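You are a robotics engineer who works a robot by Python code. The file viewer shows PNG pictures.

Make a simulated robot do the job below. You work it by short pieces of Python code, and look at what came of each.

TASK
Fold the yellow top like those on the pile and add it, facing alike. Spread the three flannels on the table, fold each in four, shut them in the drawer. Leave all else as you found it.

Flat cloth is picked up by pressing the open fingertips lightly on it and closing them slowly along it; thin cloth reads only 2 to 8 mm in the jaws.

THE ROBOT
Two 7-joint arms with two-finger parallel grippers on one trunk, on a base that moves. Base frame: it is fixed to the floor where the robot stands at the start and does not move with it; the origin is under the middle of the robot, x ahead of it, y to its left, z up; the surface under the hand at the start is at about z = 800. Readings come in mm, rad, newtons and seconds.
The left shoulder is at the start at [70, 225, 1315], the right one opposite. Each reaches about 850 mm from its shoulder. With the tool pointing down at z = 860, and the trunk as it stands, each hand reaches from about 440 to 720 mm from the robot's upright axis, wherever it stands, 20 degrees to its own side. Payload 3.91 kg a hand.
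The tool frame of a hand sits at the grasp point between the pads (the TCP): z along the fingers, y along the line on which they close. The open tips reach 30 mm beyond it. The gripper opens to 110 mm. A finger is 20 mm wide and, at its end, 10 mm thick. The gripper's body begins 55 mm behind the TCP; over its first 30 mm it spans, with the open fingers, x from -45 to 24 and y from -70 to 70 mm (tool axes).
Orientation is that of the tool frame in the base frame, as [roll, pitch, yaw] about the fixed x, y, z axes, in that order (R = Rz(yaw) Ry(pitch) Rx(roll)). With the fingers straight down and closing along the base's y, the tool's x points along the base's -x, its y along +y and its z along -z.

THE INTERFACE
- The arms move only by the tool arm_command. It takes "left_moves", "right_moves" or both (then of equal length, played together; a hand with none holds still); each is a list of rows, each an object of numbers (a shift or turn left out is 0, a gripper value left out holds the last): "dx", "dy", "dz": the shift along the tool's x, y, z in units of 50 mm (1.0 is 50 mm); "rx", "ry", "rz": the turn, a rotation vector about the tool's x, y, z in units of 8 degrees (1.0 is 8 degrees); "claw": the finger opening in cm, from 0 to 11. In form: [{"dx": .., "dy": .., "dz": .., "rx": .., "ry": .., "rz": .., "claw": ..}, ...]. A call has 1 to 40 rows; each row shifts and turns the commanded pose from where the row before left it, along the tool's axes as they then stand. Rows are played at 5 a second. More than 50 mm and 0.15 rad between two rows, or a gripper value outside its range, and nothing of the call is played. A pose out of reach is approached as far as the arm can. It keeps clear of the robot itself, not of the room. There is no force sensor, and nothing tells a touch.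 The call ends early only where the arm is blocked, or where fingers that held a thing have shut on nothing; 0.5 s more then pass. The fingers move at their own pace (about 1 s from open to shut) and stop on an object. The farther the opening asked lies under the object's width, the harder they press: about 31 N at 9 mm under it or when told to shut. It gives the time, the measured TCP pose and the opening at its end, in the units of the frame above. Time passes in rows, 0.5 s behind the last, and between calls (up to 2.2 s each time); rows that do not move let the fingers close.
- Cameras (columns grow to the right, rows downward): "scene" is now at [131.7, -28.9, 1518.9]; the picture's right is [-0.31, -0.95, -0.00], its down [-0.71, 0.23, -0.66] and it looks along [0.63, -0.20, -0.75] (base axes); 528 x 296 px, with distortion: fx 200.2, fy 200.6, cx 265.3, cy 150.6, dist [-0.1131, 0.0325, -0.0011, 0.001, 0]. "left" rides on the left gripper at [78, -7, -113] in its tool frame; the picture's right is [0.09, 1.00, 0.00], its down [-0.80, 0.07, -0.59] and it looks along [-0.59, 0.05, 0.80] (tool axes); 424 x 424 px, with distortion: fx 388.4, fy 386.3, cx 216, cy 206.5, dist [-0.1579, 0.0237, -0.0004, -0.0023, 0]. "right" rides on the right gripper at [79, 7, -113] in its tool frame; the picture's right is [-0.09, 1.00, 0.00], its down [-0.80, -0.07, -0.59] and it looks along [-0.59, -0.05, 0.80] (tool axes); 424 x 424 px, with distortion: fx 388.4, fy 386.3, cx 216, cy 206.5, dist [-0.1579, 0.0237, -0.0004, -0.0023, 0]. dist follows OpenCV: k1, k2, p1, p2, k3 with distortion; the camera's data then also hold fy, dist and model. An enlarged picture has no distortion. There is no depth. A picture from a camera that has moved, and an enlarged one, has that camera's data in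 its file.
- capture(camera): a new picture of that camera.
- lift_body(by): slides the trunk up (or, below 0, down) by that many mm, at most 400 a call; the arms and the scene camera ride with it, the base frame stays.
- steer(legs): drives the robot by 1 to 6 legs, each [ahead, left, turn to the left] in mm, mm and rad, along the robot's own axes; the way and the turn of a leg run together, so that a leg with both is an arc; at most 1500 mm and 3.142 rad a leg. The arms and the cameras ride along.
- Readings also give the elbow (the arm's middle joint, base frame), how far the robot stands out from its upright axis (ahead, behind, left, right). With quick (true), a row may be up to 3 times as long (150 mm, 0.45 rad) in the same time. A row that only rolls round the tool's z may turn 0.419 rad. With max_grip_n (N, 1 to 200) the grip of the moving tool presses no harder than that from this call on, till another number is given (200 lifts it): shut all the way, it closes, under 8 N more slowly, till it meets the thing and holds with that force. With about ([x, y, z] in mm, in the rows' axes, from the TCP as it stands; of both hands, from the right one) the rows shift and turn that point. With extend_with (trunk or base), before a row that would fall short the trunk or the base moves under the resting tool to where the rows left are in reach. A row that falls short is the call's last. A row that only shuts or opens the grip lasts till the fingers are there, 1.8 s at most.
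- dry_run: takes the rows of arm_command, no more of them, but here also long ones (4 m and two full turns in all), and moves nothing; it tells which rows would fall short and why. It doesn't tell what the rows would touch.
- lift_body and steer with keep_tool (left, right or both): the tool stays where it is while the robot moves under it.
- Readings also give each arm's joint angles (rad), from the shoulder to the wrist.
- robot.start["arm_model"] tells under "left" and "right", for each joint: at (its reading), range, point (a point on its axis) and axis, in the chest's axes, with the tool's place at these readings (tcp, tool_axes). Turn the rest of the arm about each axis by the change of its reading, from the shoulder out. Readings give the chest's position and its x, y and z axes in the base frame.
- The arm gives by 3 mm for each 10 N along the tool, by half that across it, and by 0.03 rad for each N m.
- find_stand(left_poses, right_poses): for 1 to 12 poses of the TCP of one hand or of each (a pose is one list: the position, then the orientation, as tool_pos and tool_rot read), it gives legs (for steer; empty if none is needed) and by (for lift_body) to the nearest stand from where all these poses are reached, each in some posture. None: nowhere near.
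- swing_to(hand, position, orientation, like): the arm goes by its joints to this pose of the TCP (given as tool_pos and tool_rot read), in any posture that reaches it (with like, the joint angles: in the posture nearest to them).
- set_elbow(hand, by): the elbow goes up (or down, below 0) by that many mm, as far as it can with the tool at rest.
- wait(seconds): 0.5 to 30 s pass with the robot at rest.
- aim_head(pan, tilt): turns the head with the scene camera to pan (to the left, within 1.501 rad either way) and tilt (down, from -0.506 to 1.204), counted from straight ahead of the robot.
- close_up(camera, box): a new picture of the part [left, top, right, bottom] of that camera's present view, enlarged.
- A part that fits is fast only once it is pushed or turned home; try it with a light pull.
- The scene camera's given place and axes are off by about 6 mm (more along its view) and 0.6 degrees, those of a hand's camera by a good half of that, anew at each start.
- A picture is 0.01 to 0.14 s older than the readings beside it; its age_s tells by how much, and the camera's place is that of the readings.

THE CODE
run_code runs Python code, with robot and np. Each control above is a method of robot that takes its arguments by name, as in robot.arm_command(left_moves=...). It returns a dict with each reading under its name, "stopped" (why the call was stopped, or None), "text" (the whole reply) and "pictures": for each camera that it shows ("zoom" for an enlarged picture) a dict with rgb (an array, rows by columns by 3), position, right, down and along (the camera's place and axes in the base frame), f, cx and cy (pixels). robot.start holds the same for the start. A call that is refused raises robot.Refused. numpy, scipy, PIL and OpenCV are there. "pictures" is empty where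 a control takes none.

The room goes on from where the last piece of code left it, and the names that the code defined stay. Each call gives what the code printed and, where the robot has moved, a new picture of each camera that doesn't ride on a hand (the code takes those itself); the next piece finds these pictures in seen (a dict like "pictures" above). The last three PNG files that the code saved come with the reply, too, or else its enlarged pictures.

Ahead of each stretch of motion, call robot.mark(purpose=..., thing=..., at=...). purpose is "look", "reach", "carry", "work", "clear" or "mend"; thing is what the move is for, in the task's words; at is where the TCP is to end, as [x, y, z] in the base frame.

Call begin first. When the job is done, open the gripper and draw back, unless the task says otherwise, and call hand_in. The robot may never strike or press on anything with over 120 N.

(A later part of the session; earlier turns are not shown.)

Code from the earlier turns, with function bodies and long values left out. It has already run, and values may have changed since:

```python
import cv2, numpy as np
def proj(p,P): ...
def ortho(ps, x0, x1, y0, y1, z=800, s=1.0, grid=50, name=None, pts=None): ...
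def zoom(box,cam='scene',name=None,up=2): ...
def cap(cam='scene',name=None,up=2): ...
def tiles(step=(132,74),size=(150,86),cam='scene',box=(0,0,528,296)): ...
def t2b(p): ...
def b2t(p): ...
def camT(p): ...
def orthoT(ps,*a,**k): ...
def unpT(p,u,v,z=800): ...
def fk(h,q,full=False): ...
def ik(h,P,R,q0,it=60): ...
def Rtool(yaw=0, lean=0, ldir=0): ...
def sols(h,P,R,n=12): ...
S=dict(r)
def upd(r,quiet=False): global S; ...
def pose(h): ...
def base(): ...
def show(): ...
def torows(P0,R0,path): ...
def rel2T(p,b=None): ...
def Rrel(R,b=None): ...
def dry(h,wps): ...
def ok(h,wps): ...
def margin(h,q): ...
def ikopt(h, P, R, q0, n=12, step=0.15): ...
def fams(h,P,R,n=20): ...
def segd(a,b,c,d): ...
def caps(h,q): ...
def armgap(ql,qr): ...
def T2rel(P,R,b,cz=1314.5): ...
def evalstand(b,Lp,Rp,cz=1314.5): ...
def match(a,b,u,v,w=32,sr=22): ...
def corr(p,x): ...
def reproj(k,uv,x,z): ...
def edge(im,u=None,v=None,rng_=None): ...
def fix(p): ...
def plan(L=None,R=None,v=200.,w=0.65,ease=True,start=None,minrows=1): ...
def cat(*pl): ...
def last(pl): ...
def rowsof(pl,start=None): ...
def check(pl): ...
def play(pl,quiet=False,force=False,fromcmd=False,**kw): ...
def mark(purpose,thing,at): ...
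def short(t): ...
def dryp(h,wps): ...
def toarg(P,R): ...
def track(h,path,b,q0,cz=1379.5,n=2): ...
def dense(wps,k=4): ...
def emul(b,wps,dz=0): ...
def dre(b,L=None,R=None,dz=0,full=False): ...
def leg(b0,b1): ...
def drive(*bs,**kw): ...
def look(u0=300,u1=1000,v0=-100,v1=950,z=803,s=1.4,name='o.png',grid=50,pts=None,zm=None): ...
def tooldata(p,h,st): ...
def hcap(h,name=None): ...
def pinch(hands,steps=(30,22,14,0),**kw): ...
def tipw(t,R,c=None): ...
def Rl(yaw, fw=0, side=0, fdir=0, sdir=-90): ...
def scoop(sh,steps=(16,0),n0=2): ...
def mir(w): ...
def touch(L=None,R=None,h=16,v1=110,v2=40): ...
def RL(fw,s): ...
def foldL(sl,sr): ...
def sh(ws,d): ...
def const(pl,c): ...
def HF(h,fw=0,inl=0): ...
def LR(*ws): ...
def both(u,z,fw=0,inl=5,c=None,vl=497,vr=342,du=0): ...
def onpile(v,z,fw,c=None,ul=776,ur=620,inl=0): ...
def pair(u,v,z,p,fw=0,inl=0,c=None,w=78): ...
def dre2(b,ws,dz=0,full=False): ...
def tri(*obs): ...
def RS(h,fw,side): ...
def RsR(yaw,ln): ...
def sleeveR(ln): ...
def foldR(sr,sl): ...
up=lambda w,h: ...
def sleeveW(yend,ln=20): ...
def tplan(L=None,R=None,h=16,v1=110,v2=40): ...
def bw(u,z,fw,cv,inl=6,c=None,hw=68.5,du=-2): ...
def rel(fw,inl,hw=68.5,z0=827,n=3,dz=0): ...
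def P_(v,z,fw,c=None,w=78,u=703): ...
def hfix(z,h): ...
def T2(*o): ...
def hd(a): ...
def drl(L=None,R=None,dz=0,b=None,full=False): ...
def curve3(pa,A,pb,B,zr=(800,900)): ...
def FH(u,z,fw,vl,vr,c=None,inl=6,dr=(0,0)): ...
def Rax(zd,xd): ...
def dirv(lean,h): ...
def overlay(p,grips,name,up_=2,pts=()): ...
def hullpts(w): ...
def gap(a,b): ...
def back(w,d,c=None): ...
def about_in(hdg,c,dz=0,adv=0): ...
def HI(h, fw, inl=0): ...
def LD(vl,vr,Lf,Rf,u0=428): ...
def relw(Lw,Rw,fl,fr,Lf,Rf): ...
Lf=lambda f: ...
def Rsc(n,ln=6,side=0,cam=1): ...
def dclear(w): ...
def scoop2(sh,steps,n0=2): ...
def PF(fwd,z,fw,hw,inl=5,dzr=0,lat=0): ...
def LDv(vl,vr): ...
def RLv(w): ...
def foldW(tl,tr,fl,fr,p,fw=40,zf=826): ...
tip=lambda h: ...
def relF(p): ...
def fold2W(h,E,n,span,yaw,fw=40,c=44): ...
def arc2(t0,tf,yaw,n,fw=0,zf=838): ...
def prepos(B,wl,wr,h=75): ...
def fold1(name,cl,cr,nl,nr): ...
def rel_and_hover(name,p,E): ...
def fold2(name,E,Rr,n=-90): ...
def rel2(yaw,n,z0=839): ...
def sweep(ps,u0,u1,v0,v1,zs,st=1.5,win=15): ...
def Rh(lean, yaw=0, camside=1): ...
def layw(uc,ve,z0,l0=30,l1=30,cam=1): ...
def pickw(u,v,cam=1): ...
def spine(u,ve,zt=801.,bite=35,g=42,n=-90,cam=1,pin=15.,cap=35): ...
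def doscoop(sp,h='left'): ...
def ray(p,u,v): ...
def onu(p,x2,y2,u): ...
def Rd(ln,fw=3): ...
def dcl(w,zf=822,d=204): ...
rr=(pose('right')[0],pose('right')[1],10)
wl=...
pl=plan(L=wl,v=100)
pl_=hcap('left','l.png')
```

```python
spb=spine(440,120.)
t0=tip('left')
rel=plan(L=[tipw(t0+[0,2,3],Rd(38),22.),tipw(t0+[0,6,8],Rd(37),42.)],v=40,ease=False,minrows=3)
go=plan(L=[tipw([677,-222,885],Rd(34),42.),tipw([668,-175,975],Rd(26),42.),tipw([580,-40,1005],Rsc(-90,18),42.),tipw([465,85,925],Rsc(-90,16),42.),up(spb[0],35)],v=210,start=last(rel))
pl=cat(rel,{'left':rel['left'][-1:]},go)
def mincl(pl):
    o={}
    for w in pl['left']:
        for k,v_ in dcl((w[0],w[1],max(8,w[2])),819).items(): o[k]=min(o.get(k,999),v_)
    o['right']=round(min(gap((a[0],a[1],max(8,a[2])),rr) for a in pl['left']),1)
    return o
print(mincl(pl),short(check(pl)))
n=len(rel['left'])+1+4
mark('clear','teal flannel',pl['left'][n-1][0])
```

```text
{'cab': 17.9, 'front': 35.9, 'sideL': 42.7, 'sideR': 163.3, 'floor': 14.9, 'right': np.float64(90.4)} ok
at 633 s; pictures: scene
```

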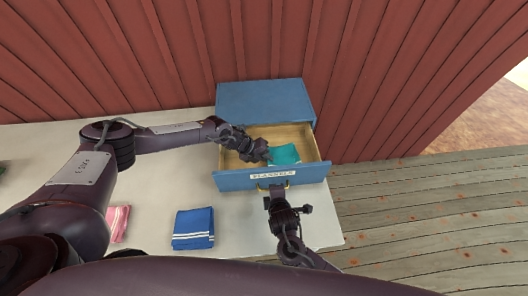

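```python
out=plan(L=[tipw([677,-222,885],Rd(34),42.),tipw([668,-175,975],Rd(26),42.)],v=150,start=last(rel))
pl=cat(rel,{'left':rel['left'][-1:]},out)
mark('clear','teal flannel',pl['left'][-1][0])
r=play(pl)
pl_=hcap('left','l.png')
zd4=fix(zoom([235,115,335,185],name='z.png'))
```

```text
t 636.7 stopped None base(T) [ 102.9 -177.5  -14.3] chest z 1339.2 out [620.0, 260.0, 510.0, 350.0]
  left P [ 664.9 -162.9 1003.1] z-axis [0.05, -0.44, -0.9] open 41.7 q [1.49, 0.85, -1.77, 1.63, -0.9, 0.12, -0.55] elb [ 483.4  176.2 1318. ]
  right P [ 527.1 -249.4  872.1] z-axis [0.77, 0.0, -0.63] open 10.5 q [-0.0, 0.24, -1.08, 1.68, 0.71, -0.68, -1.38] elb [ 110.  -466.3 1044. ]
  err {'left': array([-1.7, -1. ,  1.2])} rows 11
at 637 s; pictures: scene, l.png, z.png
```

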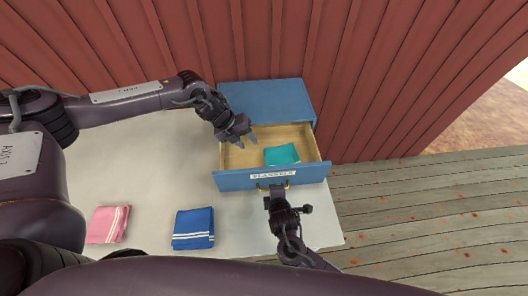

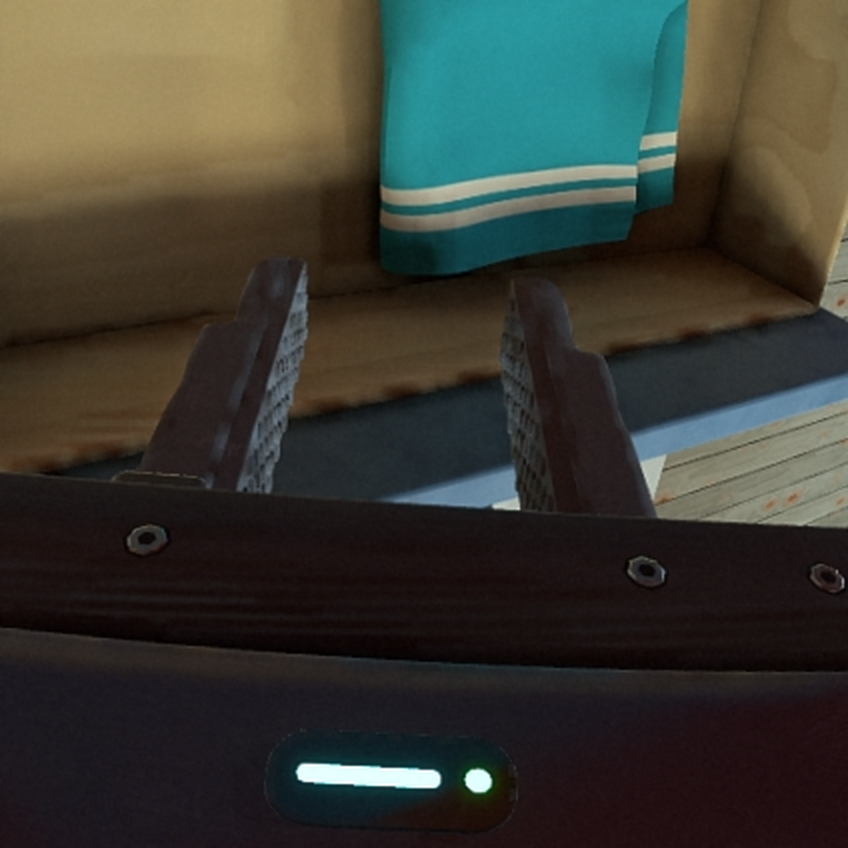

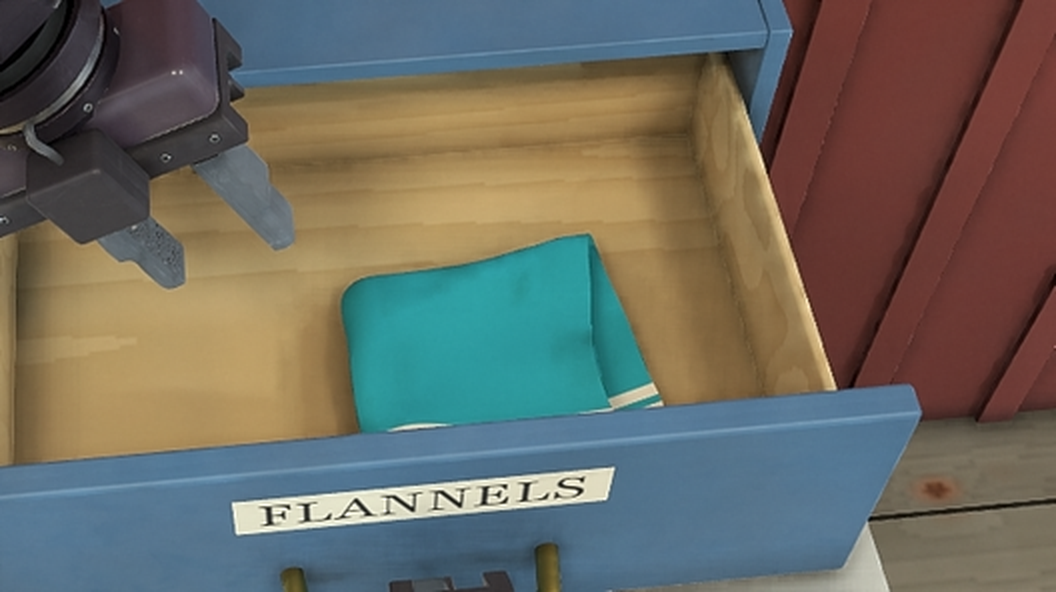

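```python
print('teal spine',unpT(pl_,380/2,100/2,833),unpT(pl_,381/2,250/2,833),'ends',unpT(pl_,674/2,203/2,832),unpT(pl_,627/2,239/2,840),'corner',T2((pl_,713,245),(zd4,0,0)) if 0 else unpT(pl_,713/2,245/2,820))
print('head',unpT(zd4,342/2,300/2,838),unpT(zd4,590/2,236/2,850))
go=plan(L=[tipw([575,-30,1000],Rsc(-90,19),42.),tipw([465,85,925],Rsc(-90,16),42.),up(spb[0],35)],v=210)
print(mincl(go))
mark('reach','blue flannel',spb[0][0])
r=play(go)
pl_=hcap('left','l.png')
orthoT([pl_],360,520,40,170,z=814,s=5,grid=25,name='o.png')
```

```text
teal spine [ 677.8 -229.7  833. ] [ 617.4 -231.7  833. ] ends [ 624.1 -388.8  832. ] [ 611.3 -355.1  840. ] corner [ 592.2 -437.6  820. ]
head [ 732.9 -230.7  838. ] [ 751.5 -362.3  850. ]
{'cab': 125.7, 'front': 41.1, 'sideL': 78.5, 'sideR': 267.1, 'floor': 151.1, 'right': np.float64(119.9)}
t 639.5 stopped None base(T) [ 102.9 -177.5  -14.3] chest z 1336.2 out [460.0, 260.0, 590.0, 350.0]
  left P [439.9 112.9 874.2] z-axis [-0.0, -0.27, -0.96] open 41.7 q [1.25, 1.67, -2.1, 2.04, -0.64, -0.08, -1.12] elb [ 284.1  318.6 1331. ]
  right P [ 527.2 -249.4  872.1] z-axis [0.77, 0.0, -0.63] open 10.5 q [-0.0, 0.24, -1.08, 1.69, 0.7, -0.69, -1.38] elb [ 110.2 -467.2 1041. ]
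  err {'left': array([-0.1, -0.4, -0. ])} rows 12
at 639 s; pictures: scene, l.png, o.png
```

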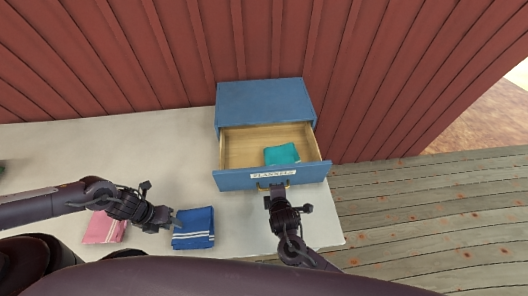

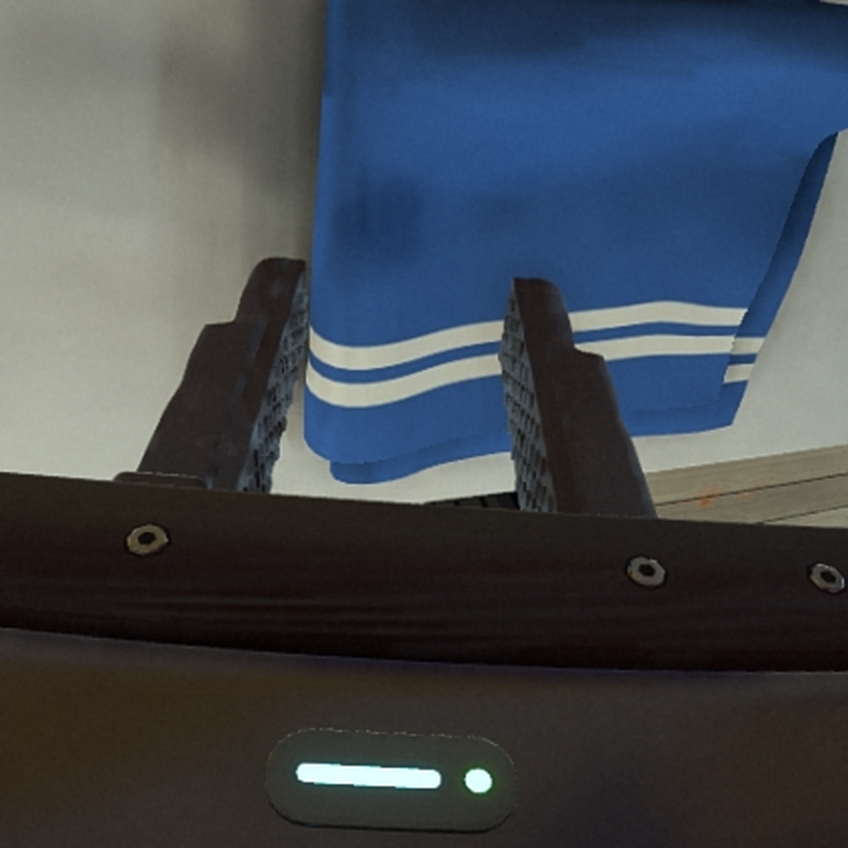

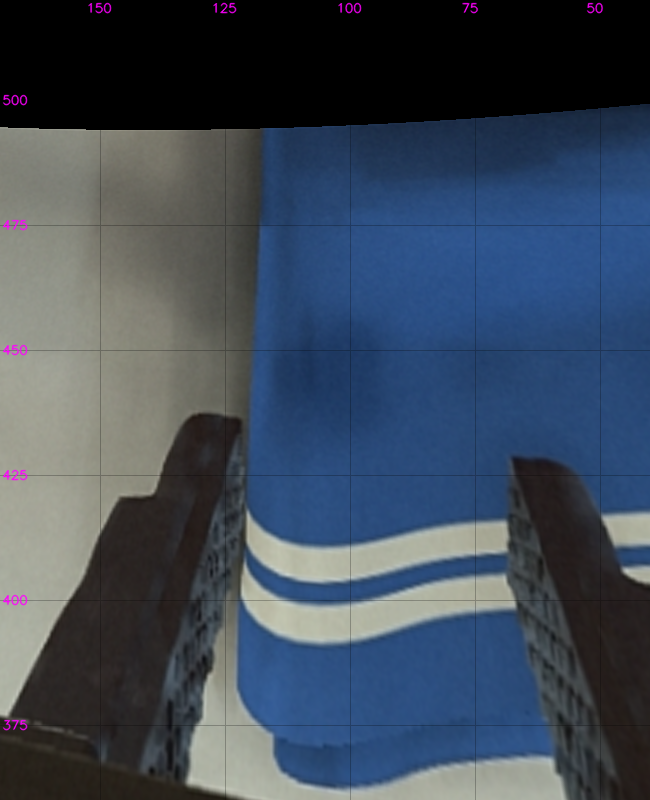

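```python
spb=spine(440,120.6)
mark('reach','blue flannel',spb[-1][0])
r=doscoop(spb)
print(S['left_opening'])
pl_=hcap('left','l.png')
zoom([140,190,230,265],name='z.png')
```

```text
t 643.5 stopped None base(T) [ 102.9 -177.5  -14.3] chest z 1336.1 out [460.0, 260.0, 590.0, 350.0]
  left P [440.  108.6 837.5] z-axis [0.0, -0.57, -0.82] open 7.8 q [1.1, 1.56, -2.19, 1.79, -0.27, 0.36, -1.19] elb [ 311.3  311.3 1317. ]
  right P [ 527.1 -249.4  872.2] z-axis [0.77, 0.0, -0.63] open 10.5 q [-0.0, 0.24, -1.07, 1.69, 0.7, -0.69, -1.38] elb [ 110.2 -467.2 1041. ]
  err {'left': array([0. , 0. , 0.9])} rows 15
7.8
at 644 s; pictures: scene, l.png, z.png
```

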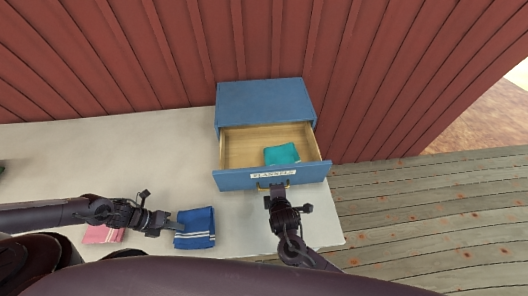

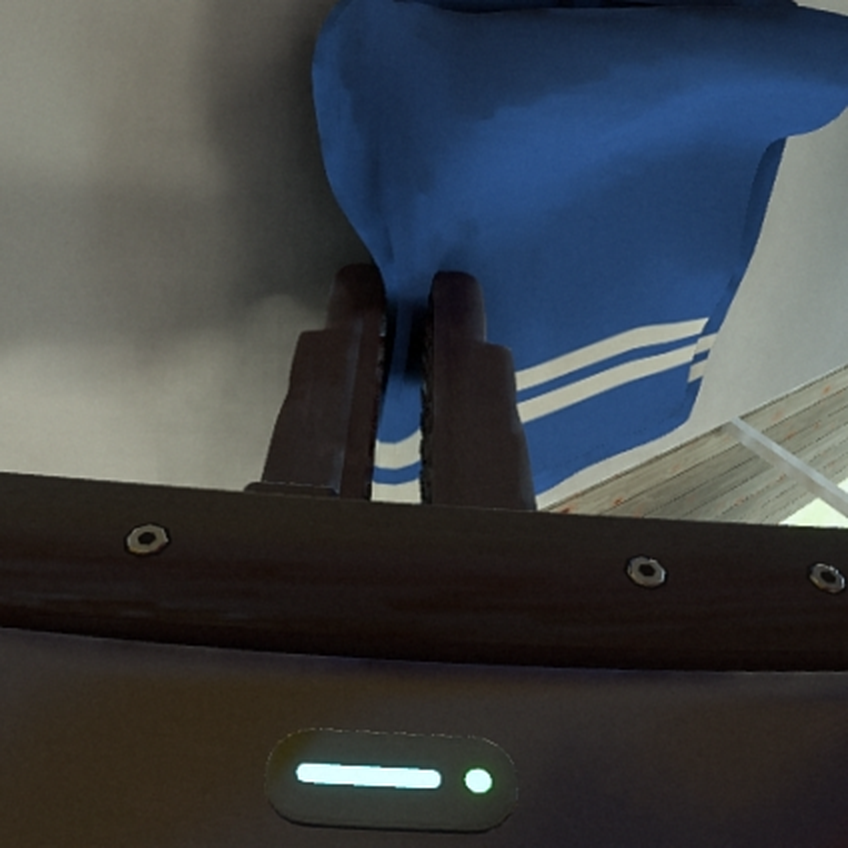

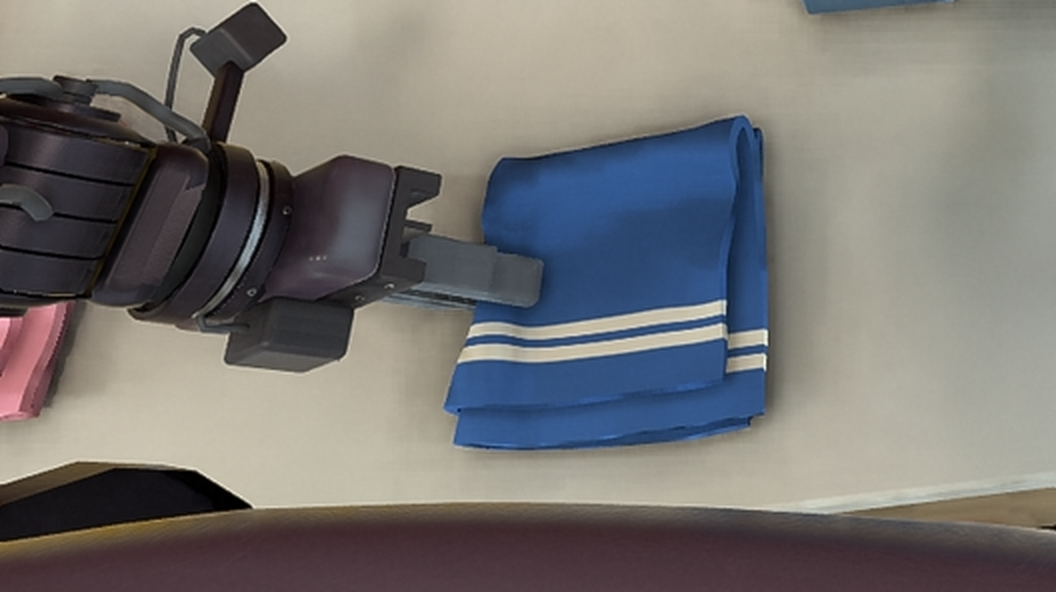

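```python
wl=[tipw([440,78,860],Rsc(-90,35)),tipw([446,60,915],Rsc(-90,31)),tipw([500,52,1000],Rsc(-90,26)),tipw([635,30,1075],Rd(24)),tipw([678,-100,1082],Rd(26)),tipw([679,-245,1050],Rd(29)),tipw([679,-290,1012],Rd(30))]
pl=plan(L=wl,v=175)
print(mincl(pl),short(check(pl)))
lay=[tipw([679,-290,986],Rd(30)),tipw([679,-248,967],Rd(28)),tipw([679,-200,935],Rd(23)),tipw([679,-150,888],Rd(17)),tipw([679,-117,849],Rd(12))]
print(mincl(plan(L=lay,v=100,start=last(pl))),drl(L=wl+lay))
mark('carry','blue flannel',lay[-1][0])
r=play(pl)
pl_=hcap('left','l.png')
zd4=fix(zoom([225,110,325,185],name='z.png'))
```

```text
{'cab': 115.8, 'front': 99.6, 'sideL': 149.9, 'sideR': 174.3, 'floor': 181.3, 'right': np.float64(136.1)} ok
{'cab': 24.3, 'front': 42.6, 'sideL': 13.1, 'sideR': 158.6, 'floor': 26.6, 'right': np.float64(102.9)} ok (of 23)
t 648.7 stopped None base(T) [ 102.9 -177.5  -14.3] chest z 1339.7 out [660.0, 260.0, 450.0, 350.0]
  left P [ 676.6 -273.7 1039.4] z-axis [0.05, -0.5, -0.86] open 7.8 q [1.35, 0.58, -1.46, 1.44, -1.04, 0.02, -0.53] elb [ 509.7  103.2 1285. ]
  right P [ 527.1 -249.5  872.3] z-axis [0.77, 0.0, -0.64] open 10.5 q [0.0, 0.24, -1.08, 1.68, 0.71, -0.69, -1.37] elb [ 110.9 -466.  1044. ]
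  err {'left': array([-1. ,  1.3,  1.5])} rows 22
at 650 s; pictures: scene, l.png, z.png
```

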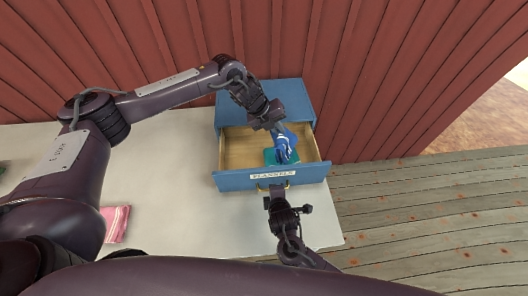

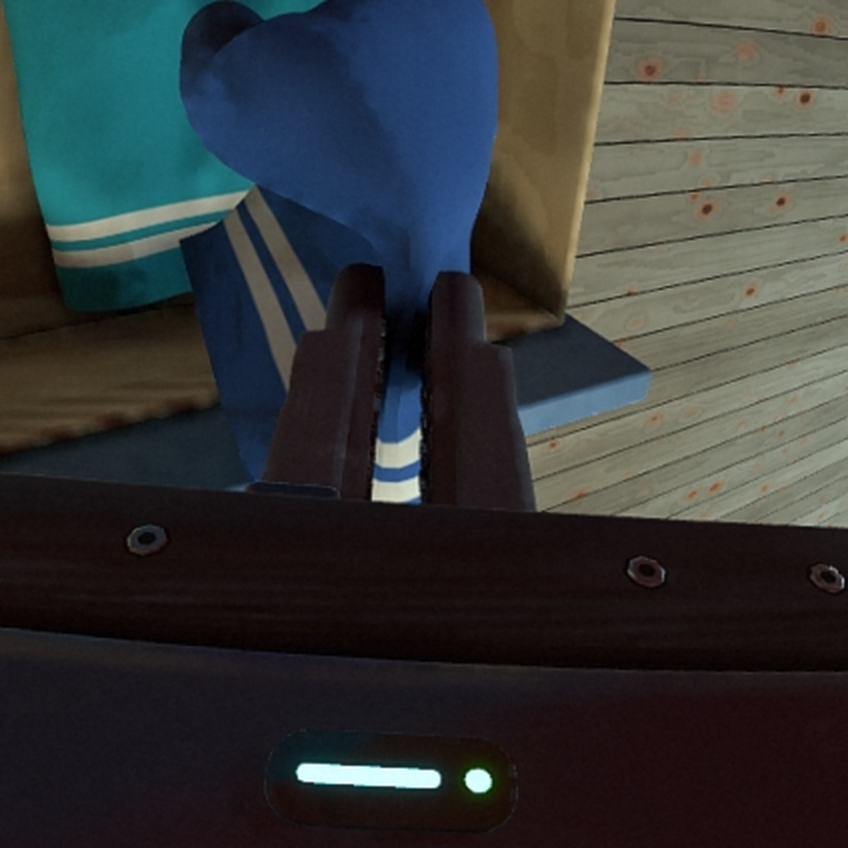

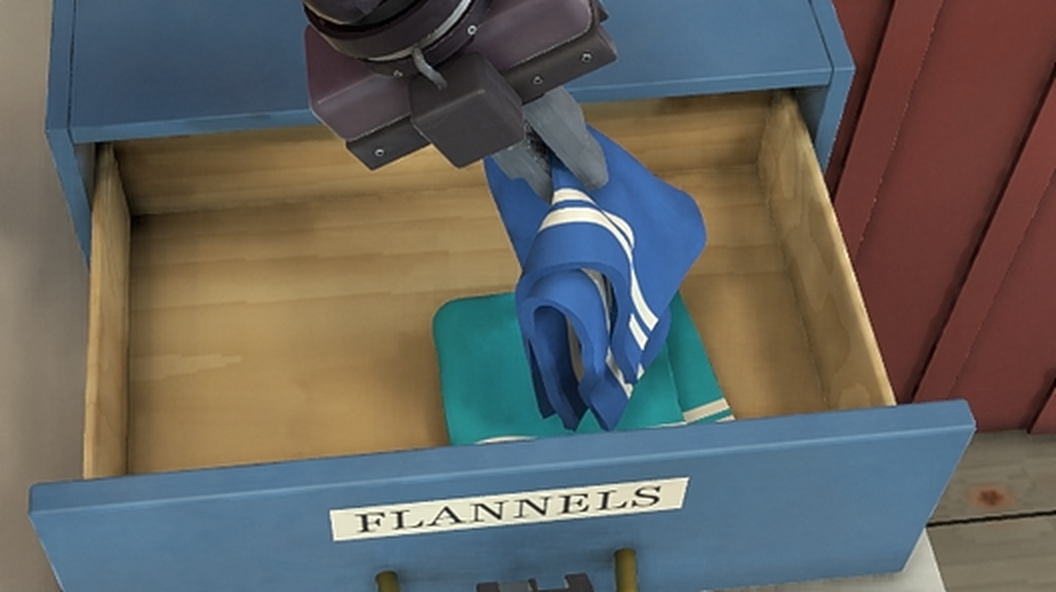

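```python
lay=[tipw([680,-278,987],Rd(30)),tipw([680,-240,966],Rd(28)),tipw([680,-196,934],Rd(23)),tipw([680,-149,888],Rd(17)),tipw([680,-117,849],Rd(12))]
pl=plan(L=lay,v=100)
r=play(pl)
pl_=hcap('left','l.png')
zd4=fix(zoom([205,110,325,190],name='z.png'))
```

```text
t 653.5 stopped None base(T) [ 102.9 -177.5  -14.3] chest z 1339.4 out [630.0, 260.0, 480.0, 350.0]
  left P [ 678.7 -111.   878.2] z-axis [0.05, -0.21, -0.98] open 7.4 q [1.21, 0.7, -1.68, 1.31, -0.97, -0.06, -0.77] elb [ 488.   141.4 1253. ]
  right P [ 527.1 -249.5  872.3] z-axis [0.77, 0.0, -0.64] open 10.5 q [0.0, 0.24, -1.08, 1.68, 0.71, -0.69, -1.37] elb [ 111.2 -467.  1044. ]
  err {'left': array([ 0.2, -0.2, -0.1])} rows 14
at 654 s; pictures: scene, l.png, z.png
```

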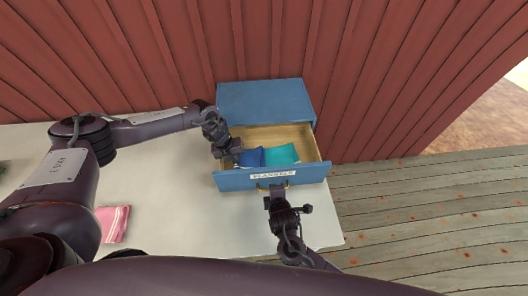

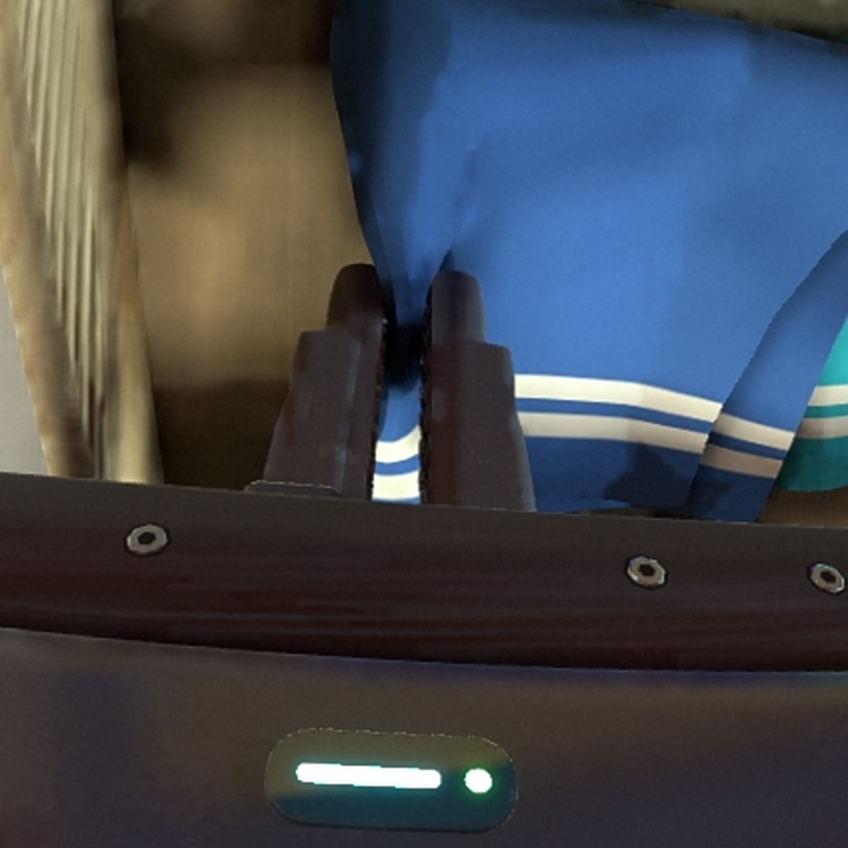

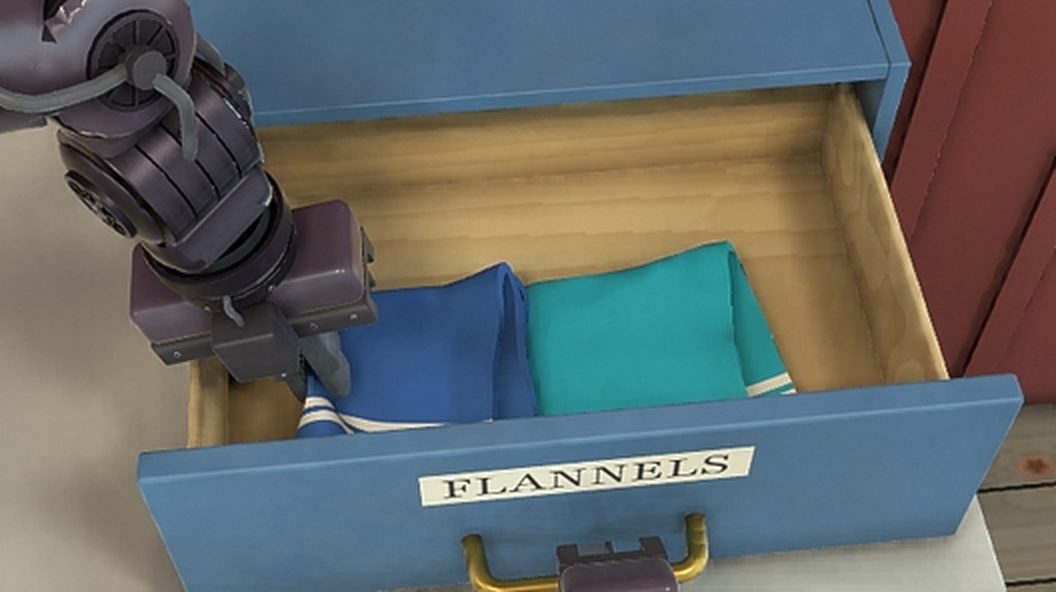

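```python
print(unpT(zd4,536/2,410/2,846),unpT(zd4,526/2,290/2,846))
a=plan(L=[tipw([680,-107,848],Rd(9))],v=40,ease=False,minrows=2)
b=plan(L=[tipw([680,-106,851],Rd(8),20.),tipw([680,-105,856],Rd(8),28.)],v=40,ease=False,minrows=3,start=last(a))
c=plan(L=[tipw([680,-101,885],Rd(8),30.),tipw([676,-88,935],Rd(11),36.),tipw([660,-55,990],Rd(15),42.)],v=150,start=last(b))
pl=cat(a,b,{'left':b['left'][-1:]},c)
print(mincl(pl),short(check(pl)))
if mincl(pl)['sideL']>=3:
    mark('clear','blue flannel',pl['left'][-1][0])
    r=play(pl)
    pl_=hcap('left','l.png')
    zd4=fix(zoom([205,110,325,190],name='z.png'))
```

```text
[ 651.3 -234.1  846. ] [ 733.4 -237.   846. ]
{'cab': 23.7, 'front': 43.5, 'sideL': 0.0, 'sideR': 273.9, 'floor': 26.3, 'right': np.float64(109.0)} ok
at 654 s; pictures: scene
```

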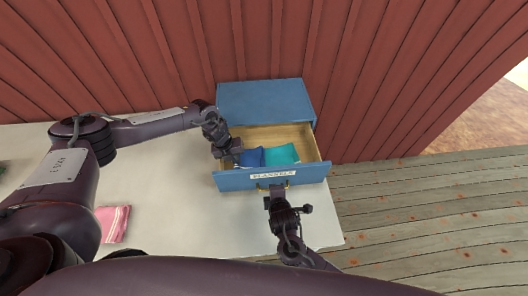

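```python
a=plan(L=[tipw([680,-108,848],Rd(8))],v=40,ease=False,minrows=2)
b=plan(L=[tipw([680,-108,851],Rd(6),20.),tipw([680,-108,857],Rd(5),28.)],v=40,ease=False,minrows=3,start=last(a))
c=plan(L=[tipw([680,-106,885],Rd(5),28.),tipw([678,-100,930],Rd(8),31.),tipw([662,-62,990],Rd(14),42.)],v=150,start=last(b))
pl=cat(a,b,{'left':b['left'][-1:]},c)
print([dcl((w[0],w[1],max(8,w[2])))['sideL'] for w in pl['left']],short(check(pl)))
if mincl(pl)['sideL']>=2:
    mark('clear','blue flannel',pl['left'][-1][0])
    r=play(pl)
    pl_=hcap('left','l.png')
    zd4=fix(zoom([205,110,325,190],name='z.png'))
```

```text
[12.5, 10.8, 7.9, 6.0, 4.3, 4.3, 4.9, 9.8, 17.4, 33.8, 53.9, 69.5, 77.2] ok
t 656.6 stopped None base(T) [ 102.9 -177.5  -14.3] chest z 1339.4 out [600.0, 260.0, 540.0, 350.0]
  left P [ 661.4  -55.  1019.6] z-axis [0.05, -0.24, -0.97] open 40.6 q [1.4, 1.02, -1.54, 1.68, -1.24, 0.01, -0.69] elb [ 452.6  218.6 1311. ]
  right P [ 527.1 -249.5  872.3] z-axis [0.77, 0.0, -0.64] open 10.5 q [0.0, 0.24, -1.08, 1.68, 0.7, -0.69, -1.37] elb [ 110.2 -467.2 1044. ]
  err {'left': array([ 0.9, -0.3,  0.5])} rows 13
at 657 s; pictures: scene, l.png, z.png
```

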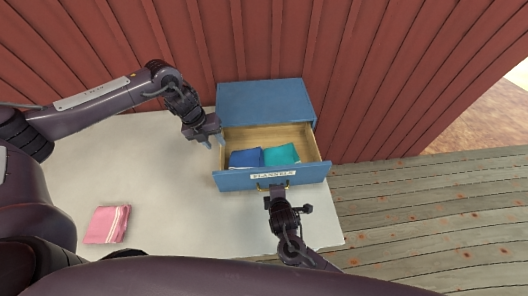

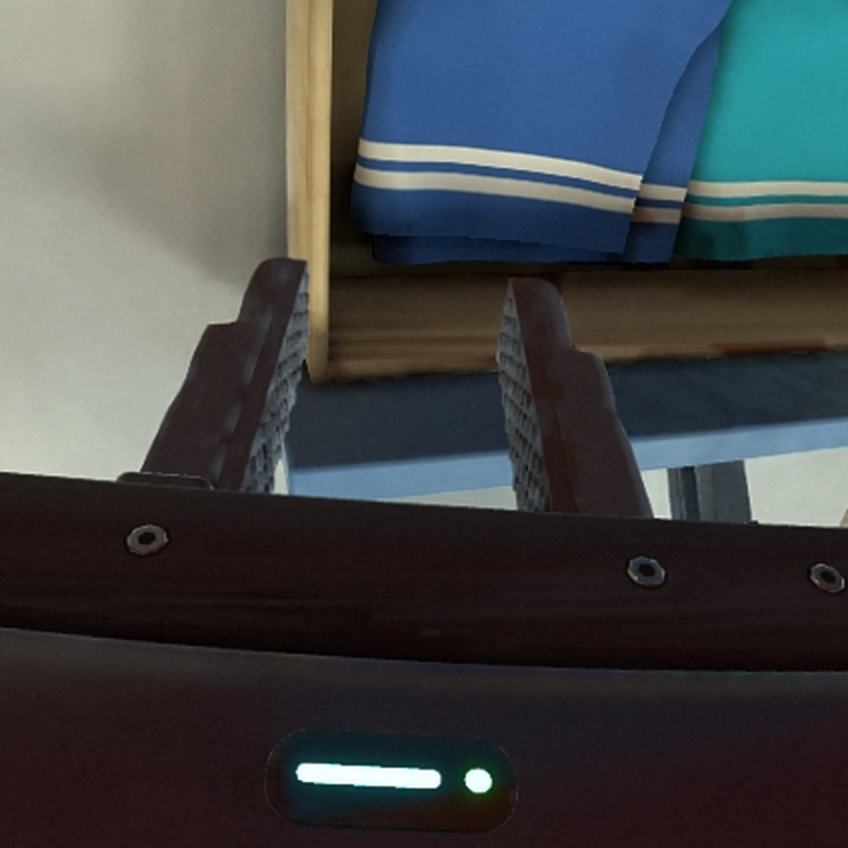

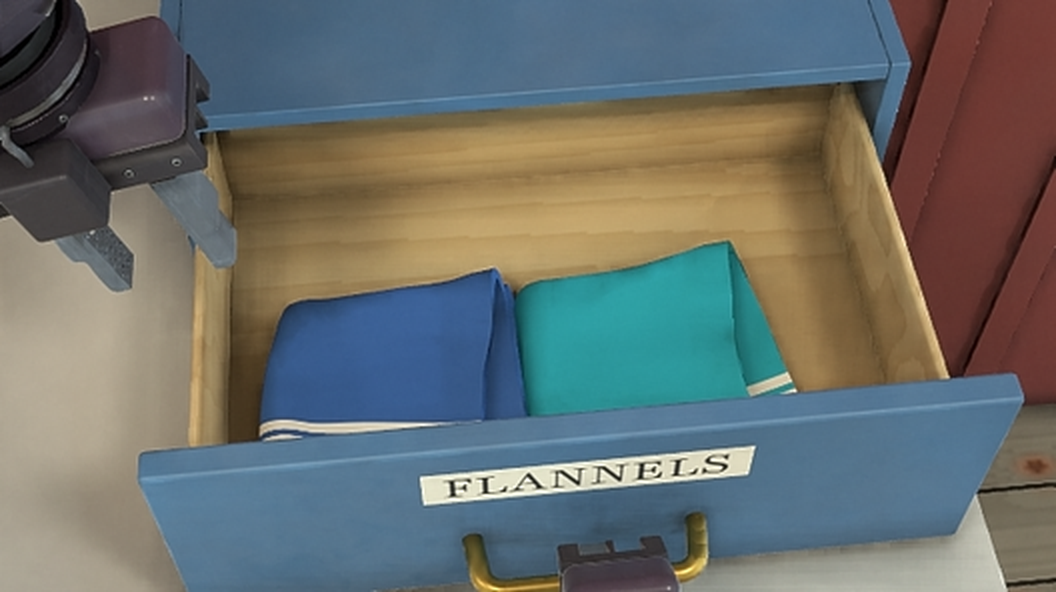

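```python
ps=look(370,590,260,500,z=814,s=4,grid=25,zm=60)
spp=spine(475,450.)
appr=[tipw([590,170,985],Rsc(-90,16),42.),tipw([500,385,915],Rsc(-90,16),42.),up(spp[0],35)]
lift=[tipw([475,408,860],Rsc(-90,35)),tipw([480,388,915],Rsc(-90,31)),tipw([520,320,1000],Rsc(-90,26)),tipw([635,90,1075],Rd(24)),tipw([678,-100,1085],Rd(26)),tipw([679,-300,1060],Rd(29)),tipw([679,-350,1020],Rd(30))]
print(drl(L=appr),drl(L=appr+[spp[0],spp[-1]]),drl(L=appr+[spp[0],spp[-1]]+lift,full=True))
```

```text
ok (of 13) r17 the arm is stretched/2.0 (of 17) left hand would fall short: row 17 (row 17: the arm is stretched; short by 3.0 mm and 0.07 rad; another posture of the arm reaches the last pose; with extend_with the robot looks for a place from which the rows are in reach) (of 39)
at 657 s; pictures: scene, o.png
```

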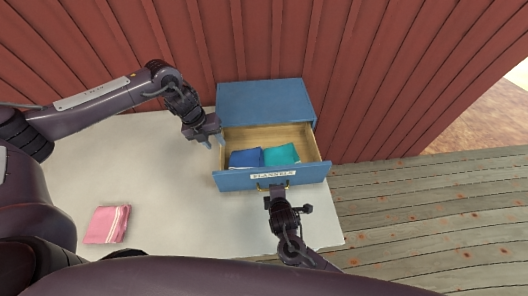

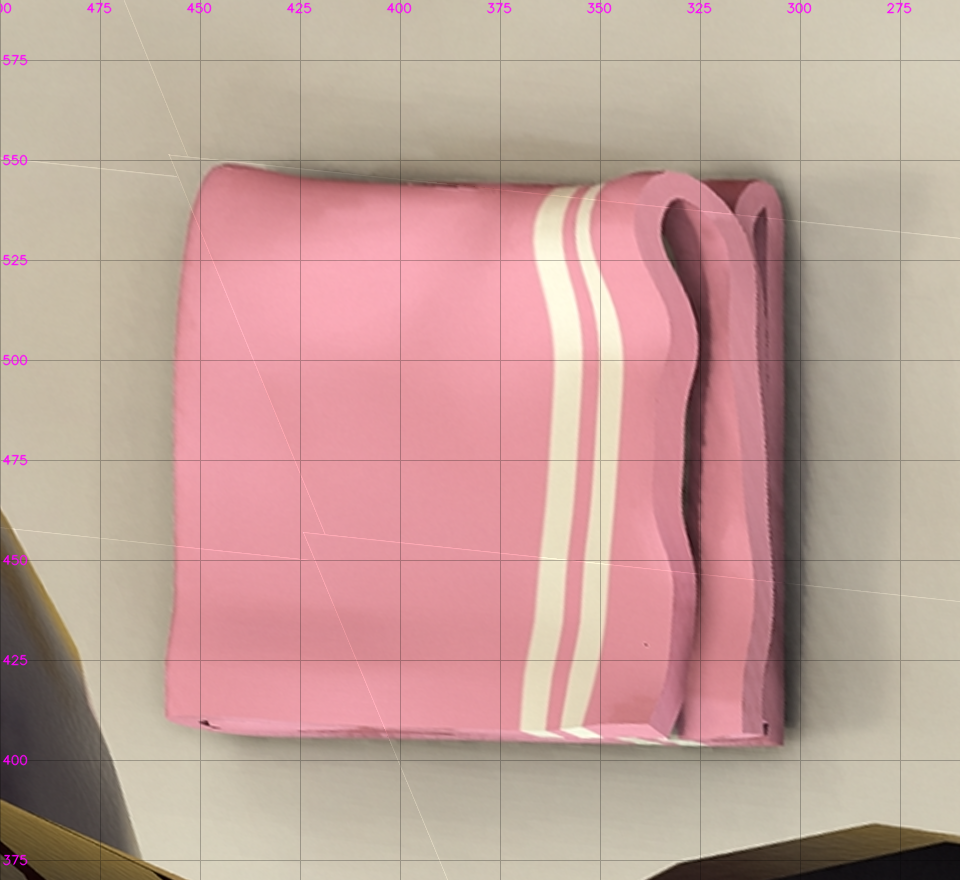

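```python
def spine2(u,ve,cap=28):
    out=[]
    for P,R_,c in spine(u,ve,cap=cap):
        th=np.arccos(-R_[2,2]);cc=max(c,14.);low=(P+30*R_[:,2])[2]-(cc/2+10)*np.sin(th)
        out.append((P-[0,0,max(0,low-802.7)],R_,c))
    return out
spp=spine2(475,451.)
for w in spp: print(np.round(w[0]+30*w[1][:,2],1),np.round(np.degrees(np.arccos(-w[1][2,2])),1),w[2])
appr=[tipw([590,170,985],Rsc(-90,16),42.),tipw([500,385,915],Rsc(-90,16),42.),up(spp[0],35)]
lift=[tipw([475,408,860],Rsc(-90,28)),tipw([480,388,915],Rsc(-90,28)),tipw([520,320,1000],Rsc(-90,26)),tipw([635,90,1075],Rd(24)),tipw([678,-100,1085],Rd(26)),tipw([679,-300,1060],Rd(29)),tipw([679,-350,1020],Rd(30))]
t=drl(L=appr+[spp[0],spp[-1]]+lift,full=True);print(t)
if 'every row' in t:
    go=plan(L=appr,v=210);print(mincl(go))
    mark('reach','pink flannel',spp[0][0])
    r=play(go)
    pl_=hcap('left','l.png')
    orthoT([pl_],395,555,370,500,z=814,s=5,grid=25,name='o.png')
```

```text
[475.  436.2 810.3] 15.6 42.0
[475.  434.2 810.5] 17.0 38.0
[475.  432.1 810.6] 18.6 34.0
[475.  430.1 810.8] 20.5 30.0
[475.  428.  810.9] 22.9 26.0
[475.  425.9 811.2] 25.9 22.0
[475.  423.9 811.6] 28.0 18.0
[475.  422.2 810.7] 28.0 14.0
[475.  422.2 810.7] 28.0 0.0
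every row is in reach (of 38)
{'cab': 129.2, 'front': 69.4, 'sideL': 82.3, 'sideR': 375.0, 'floor': 168.6, 'right': np.float64(180.6)}
t 660.8 stopped None base(T) [ 102.9 -177.5  -14.3] chest z 1339.8 out [460.0, 260.0, 800.0, 350.0]
  left P [475.8 444.9 875.7] z-axis [-0.0, -0.27, -0.96] open 40.6 q [0.97, 1.52, -2.0, 0.9, -0.67, 0.81, -1.68] elb [ 321.6  306.4 1313. ]
  right P [ 527.1 -249.5  872.3] z-axis [0.77, 0.0, -0.64] open 10.5 q [0.0, 0.24, -1.07, 1.68, 0.7, -0.69, -1.36] elb [ 110.4 -468.1 1044. ]
  err {'left': array([0.8, 0.6, 1.5])} rows 16
at 661 s; pictures: scene, l.png, o.png
```

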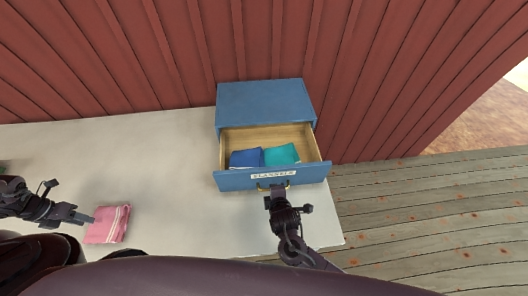

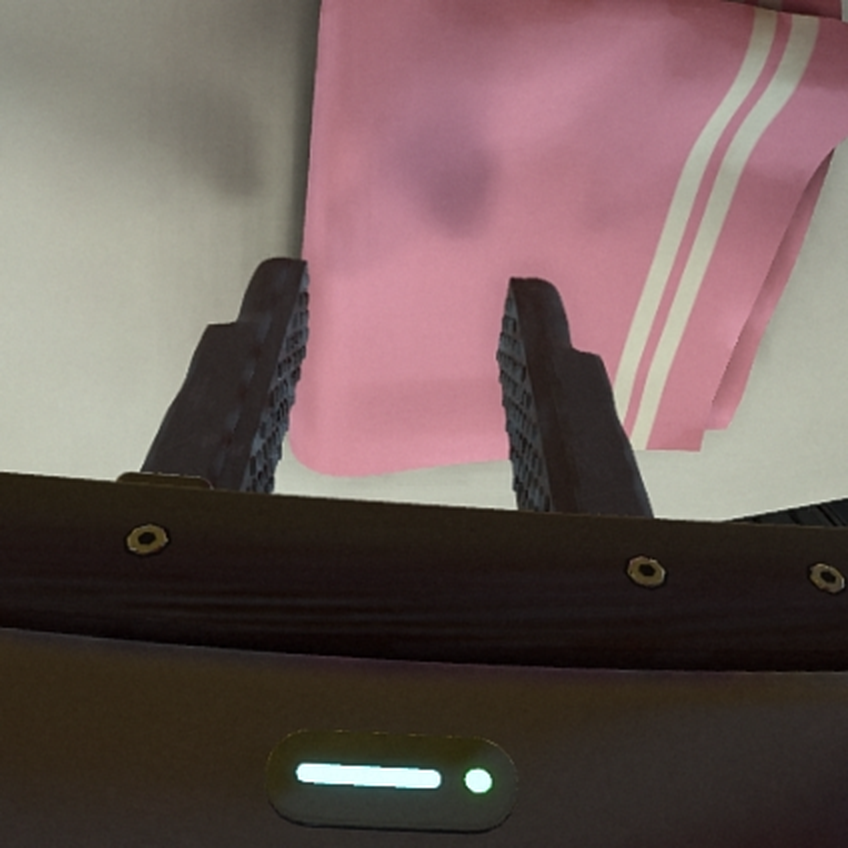

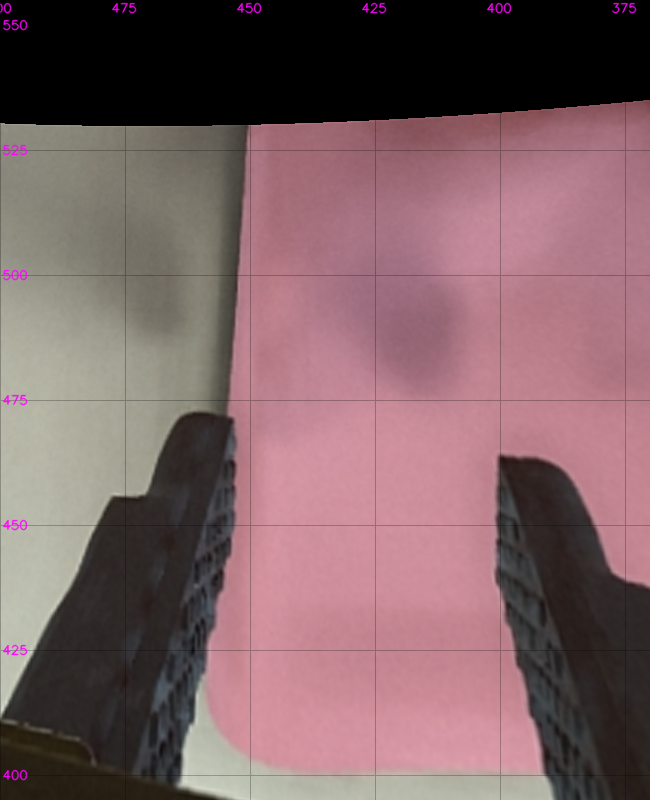

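```python
spp=spine2(476,455.3)
spp[1]=(spp[1][0],spp[1][1],37.4)
mark('reach','pink flannel',spp[-1][0])
r=doscoop(spp)
print(S['left_opening'],tip('left'))
pl_=hcap('left','l.png')
zoom([60,185,150,260],name='z.png')
```

```text
t 665.0 stopped None base(T) [ 102.9 -177.5  -14.3] chest z 1339.8 out [460.0, 260.0, 830.0, 350.0]
  left P [477.1 441.9 837.5] z-axis [0.0, -0.47, -0.88] open 8.2 q [0.48, 1.22, -1.82, 0.41, -0.2, 1.29, -1.35] elb [ 343.3  277.4 1229. ]
  right P [ 527.  -249.5  872.3] z-axis [0.77, 0.0, -0.64] open 10.5 q [0.0, 0.24, -1.07, 1.68, 0.7, -0.69, -1.36] elb [ 110.4 -468.1 1044. ]
  err {'left': array([1.1, 1.3, 0.3])} rows 16
8.2 [477.2 427.7 811. ]
at 665 s; pictures: scene, l.png, z.png
```

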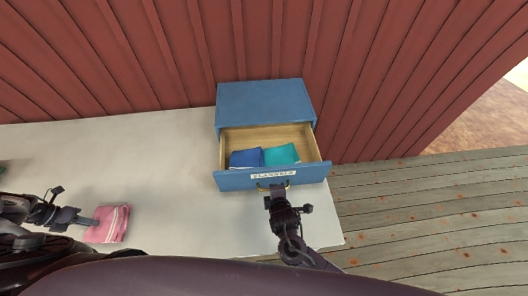

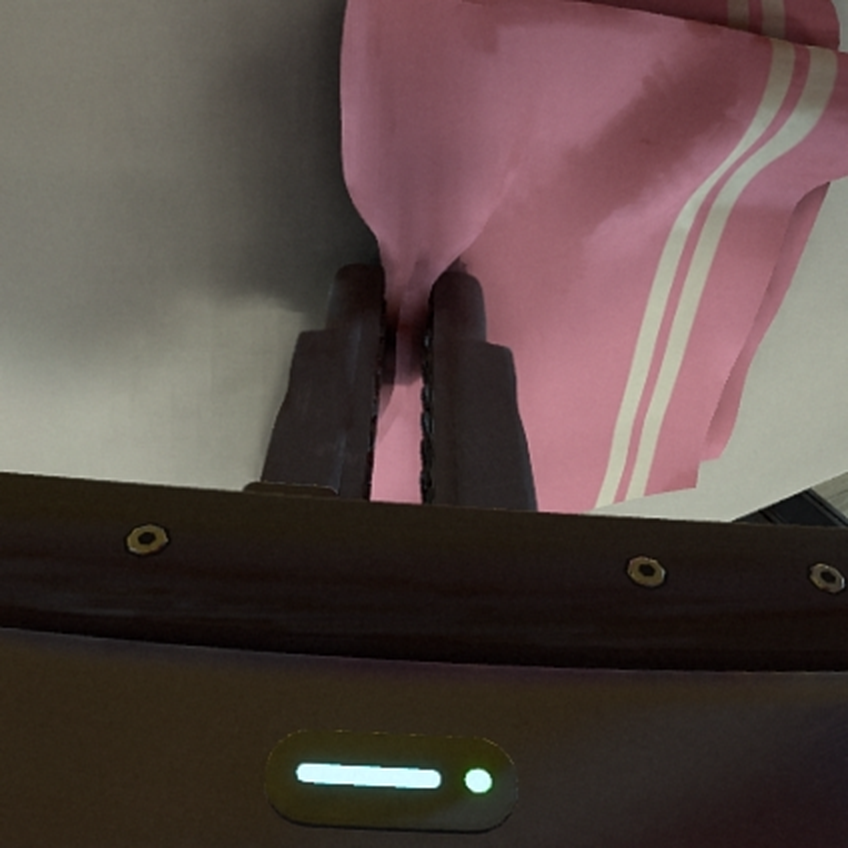

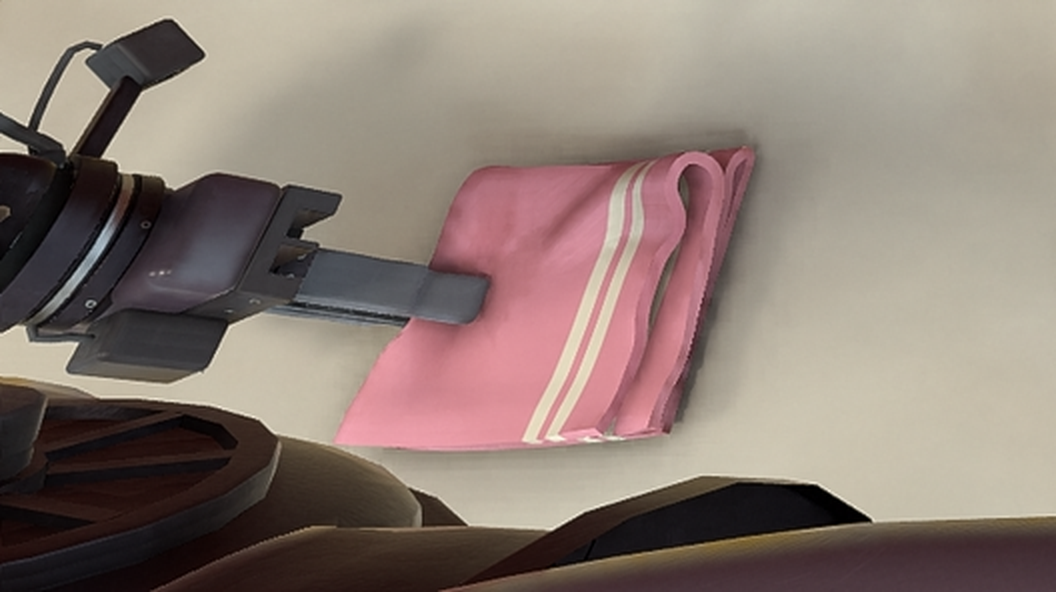

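```python
wl=[tipw([476,412,860],Rsc(-90,28)),tipw([481,392,917],Rsc(-90,28)),tipw([520,320,1005],Rsc(-90,26)),tipw([635,90,1080],Rd(24)),tipw([678,-100,1088],Rd(26)),tipw([680,-270,1062],Rd(29)),tipw([680,-328,1022],Rd(30))]
pl=plan(L=wl,v=190)
lay=[tipw([680,-321,991],Rd(30)),tipw([680,-283,970],Rd(29)),tipw([680,-238,940],Rd(27)),tipw([680,-192,901],Rd(25)),tipw([680,-160,873],Rd(24))]
print(mincl(pl),mincl(plan(L=lay,v=100,start=last(pl))),drl(L=wl+lay))
mark('carry','pink flannel',lay[-1][0])
r=play(pl)
pl_=hcap('left','l.png')
zd4=fix(zoom([215,100,335,185],name='z.png'))
```

```text
{'cab': 120.1, 'front': 106.2, 'sideL': 173.4, 'sideR': 154.6, 'floor': 195.5, 'right': np.float64(142.4)} {'cab': 32.0, 'front': 44.8, 'sideL': 11.8, 'sideR': 137.5, 'floor': 47.8, 'right': np.float64(102.8)} ok (of 26)
t 671.5 stopped None base(T) [ 102.9 -177.5  -14.3] chest z 1339.8 out [670.0, 260.0, 410.0, 350.0]
  left P [ 678.3 -315.5 1045.1] z-axis [0.05, -0.5, -0.87] open 7.8 q [1.38, 0.45, -1.48, 1.33, -1.05, 0.02, -0.5] elb [ 519.3   64.3 1289.9]
  right P [ 527.  -249.5  872.4] z-axis [0.77, 0.0, -0.64] open 10.5 q [0.0, 0.24, -1.08, 1.68, 0.71, -0.69, -1.37] elb [ 110.9 -466.  1044. ]
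  err {'left': array([-0.3, -2.5, -2.8])} rows 27
at 672 s; pictures: scene, l.png, z.png
```

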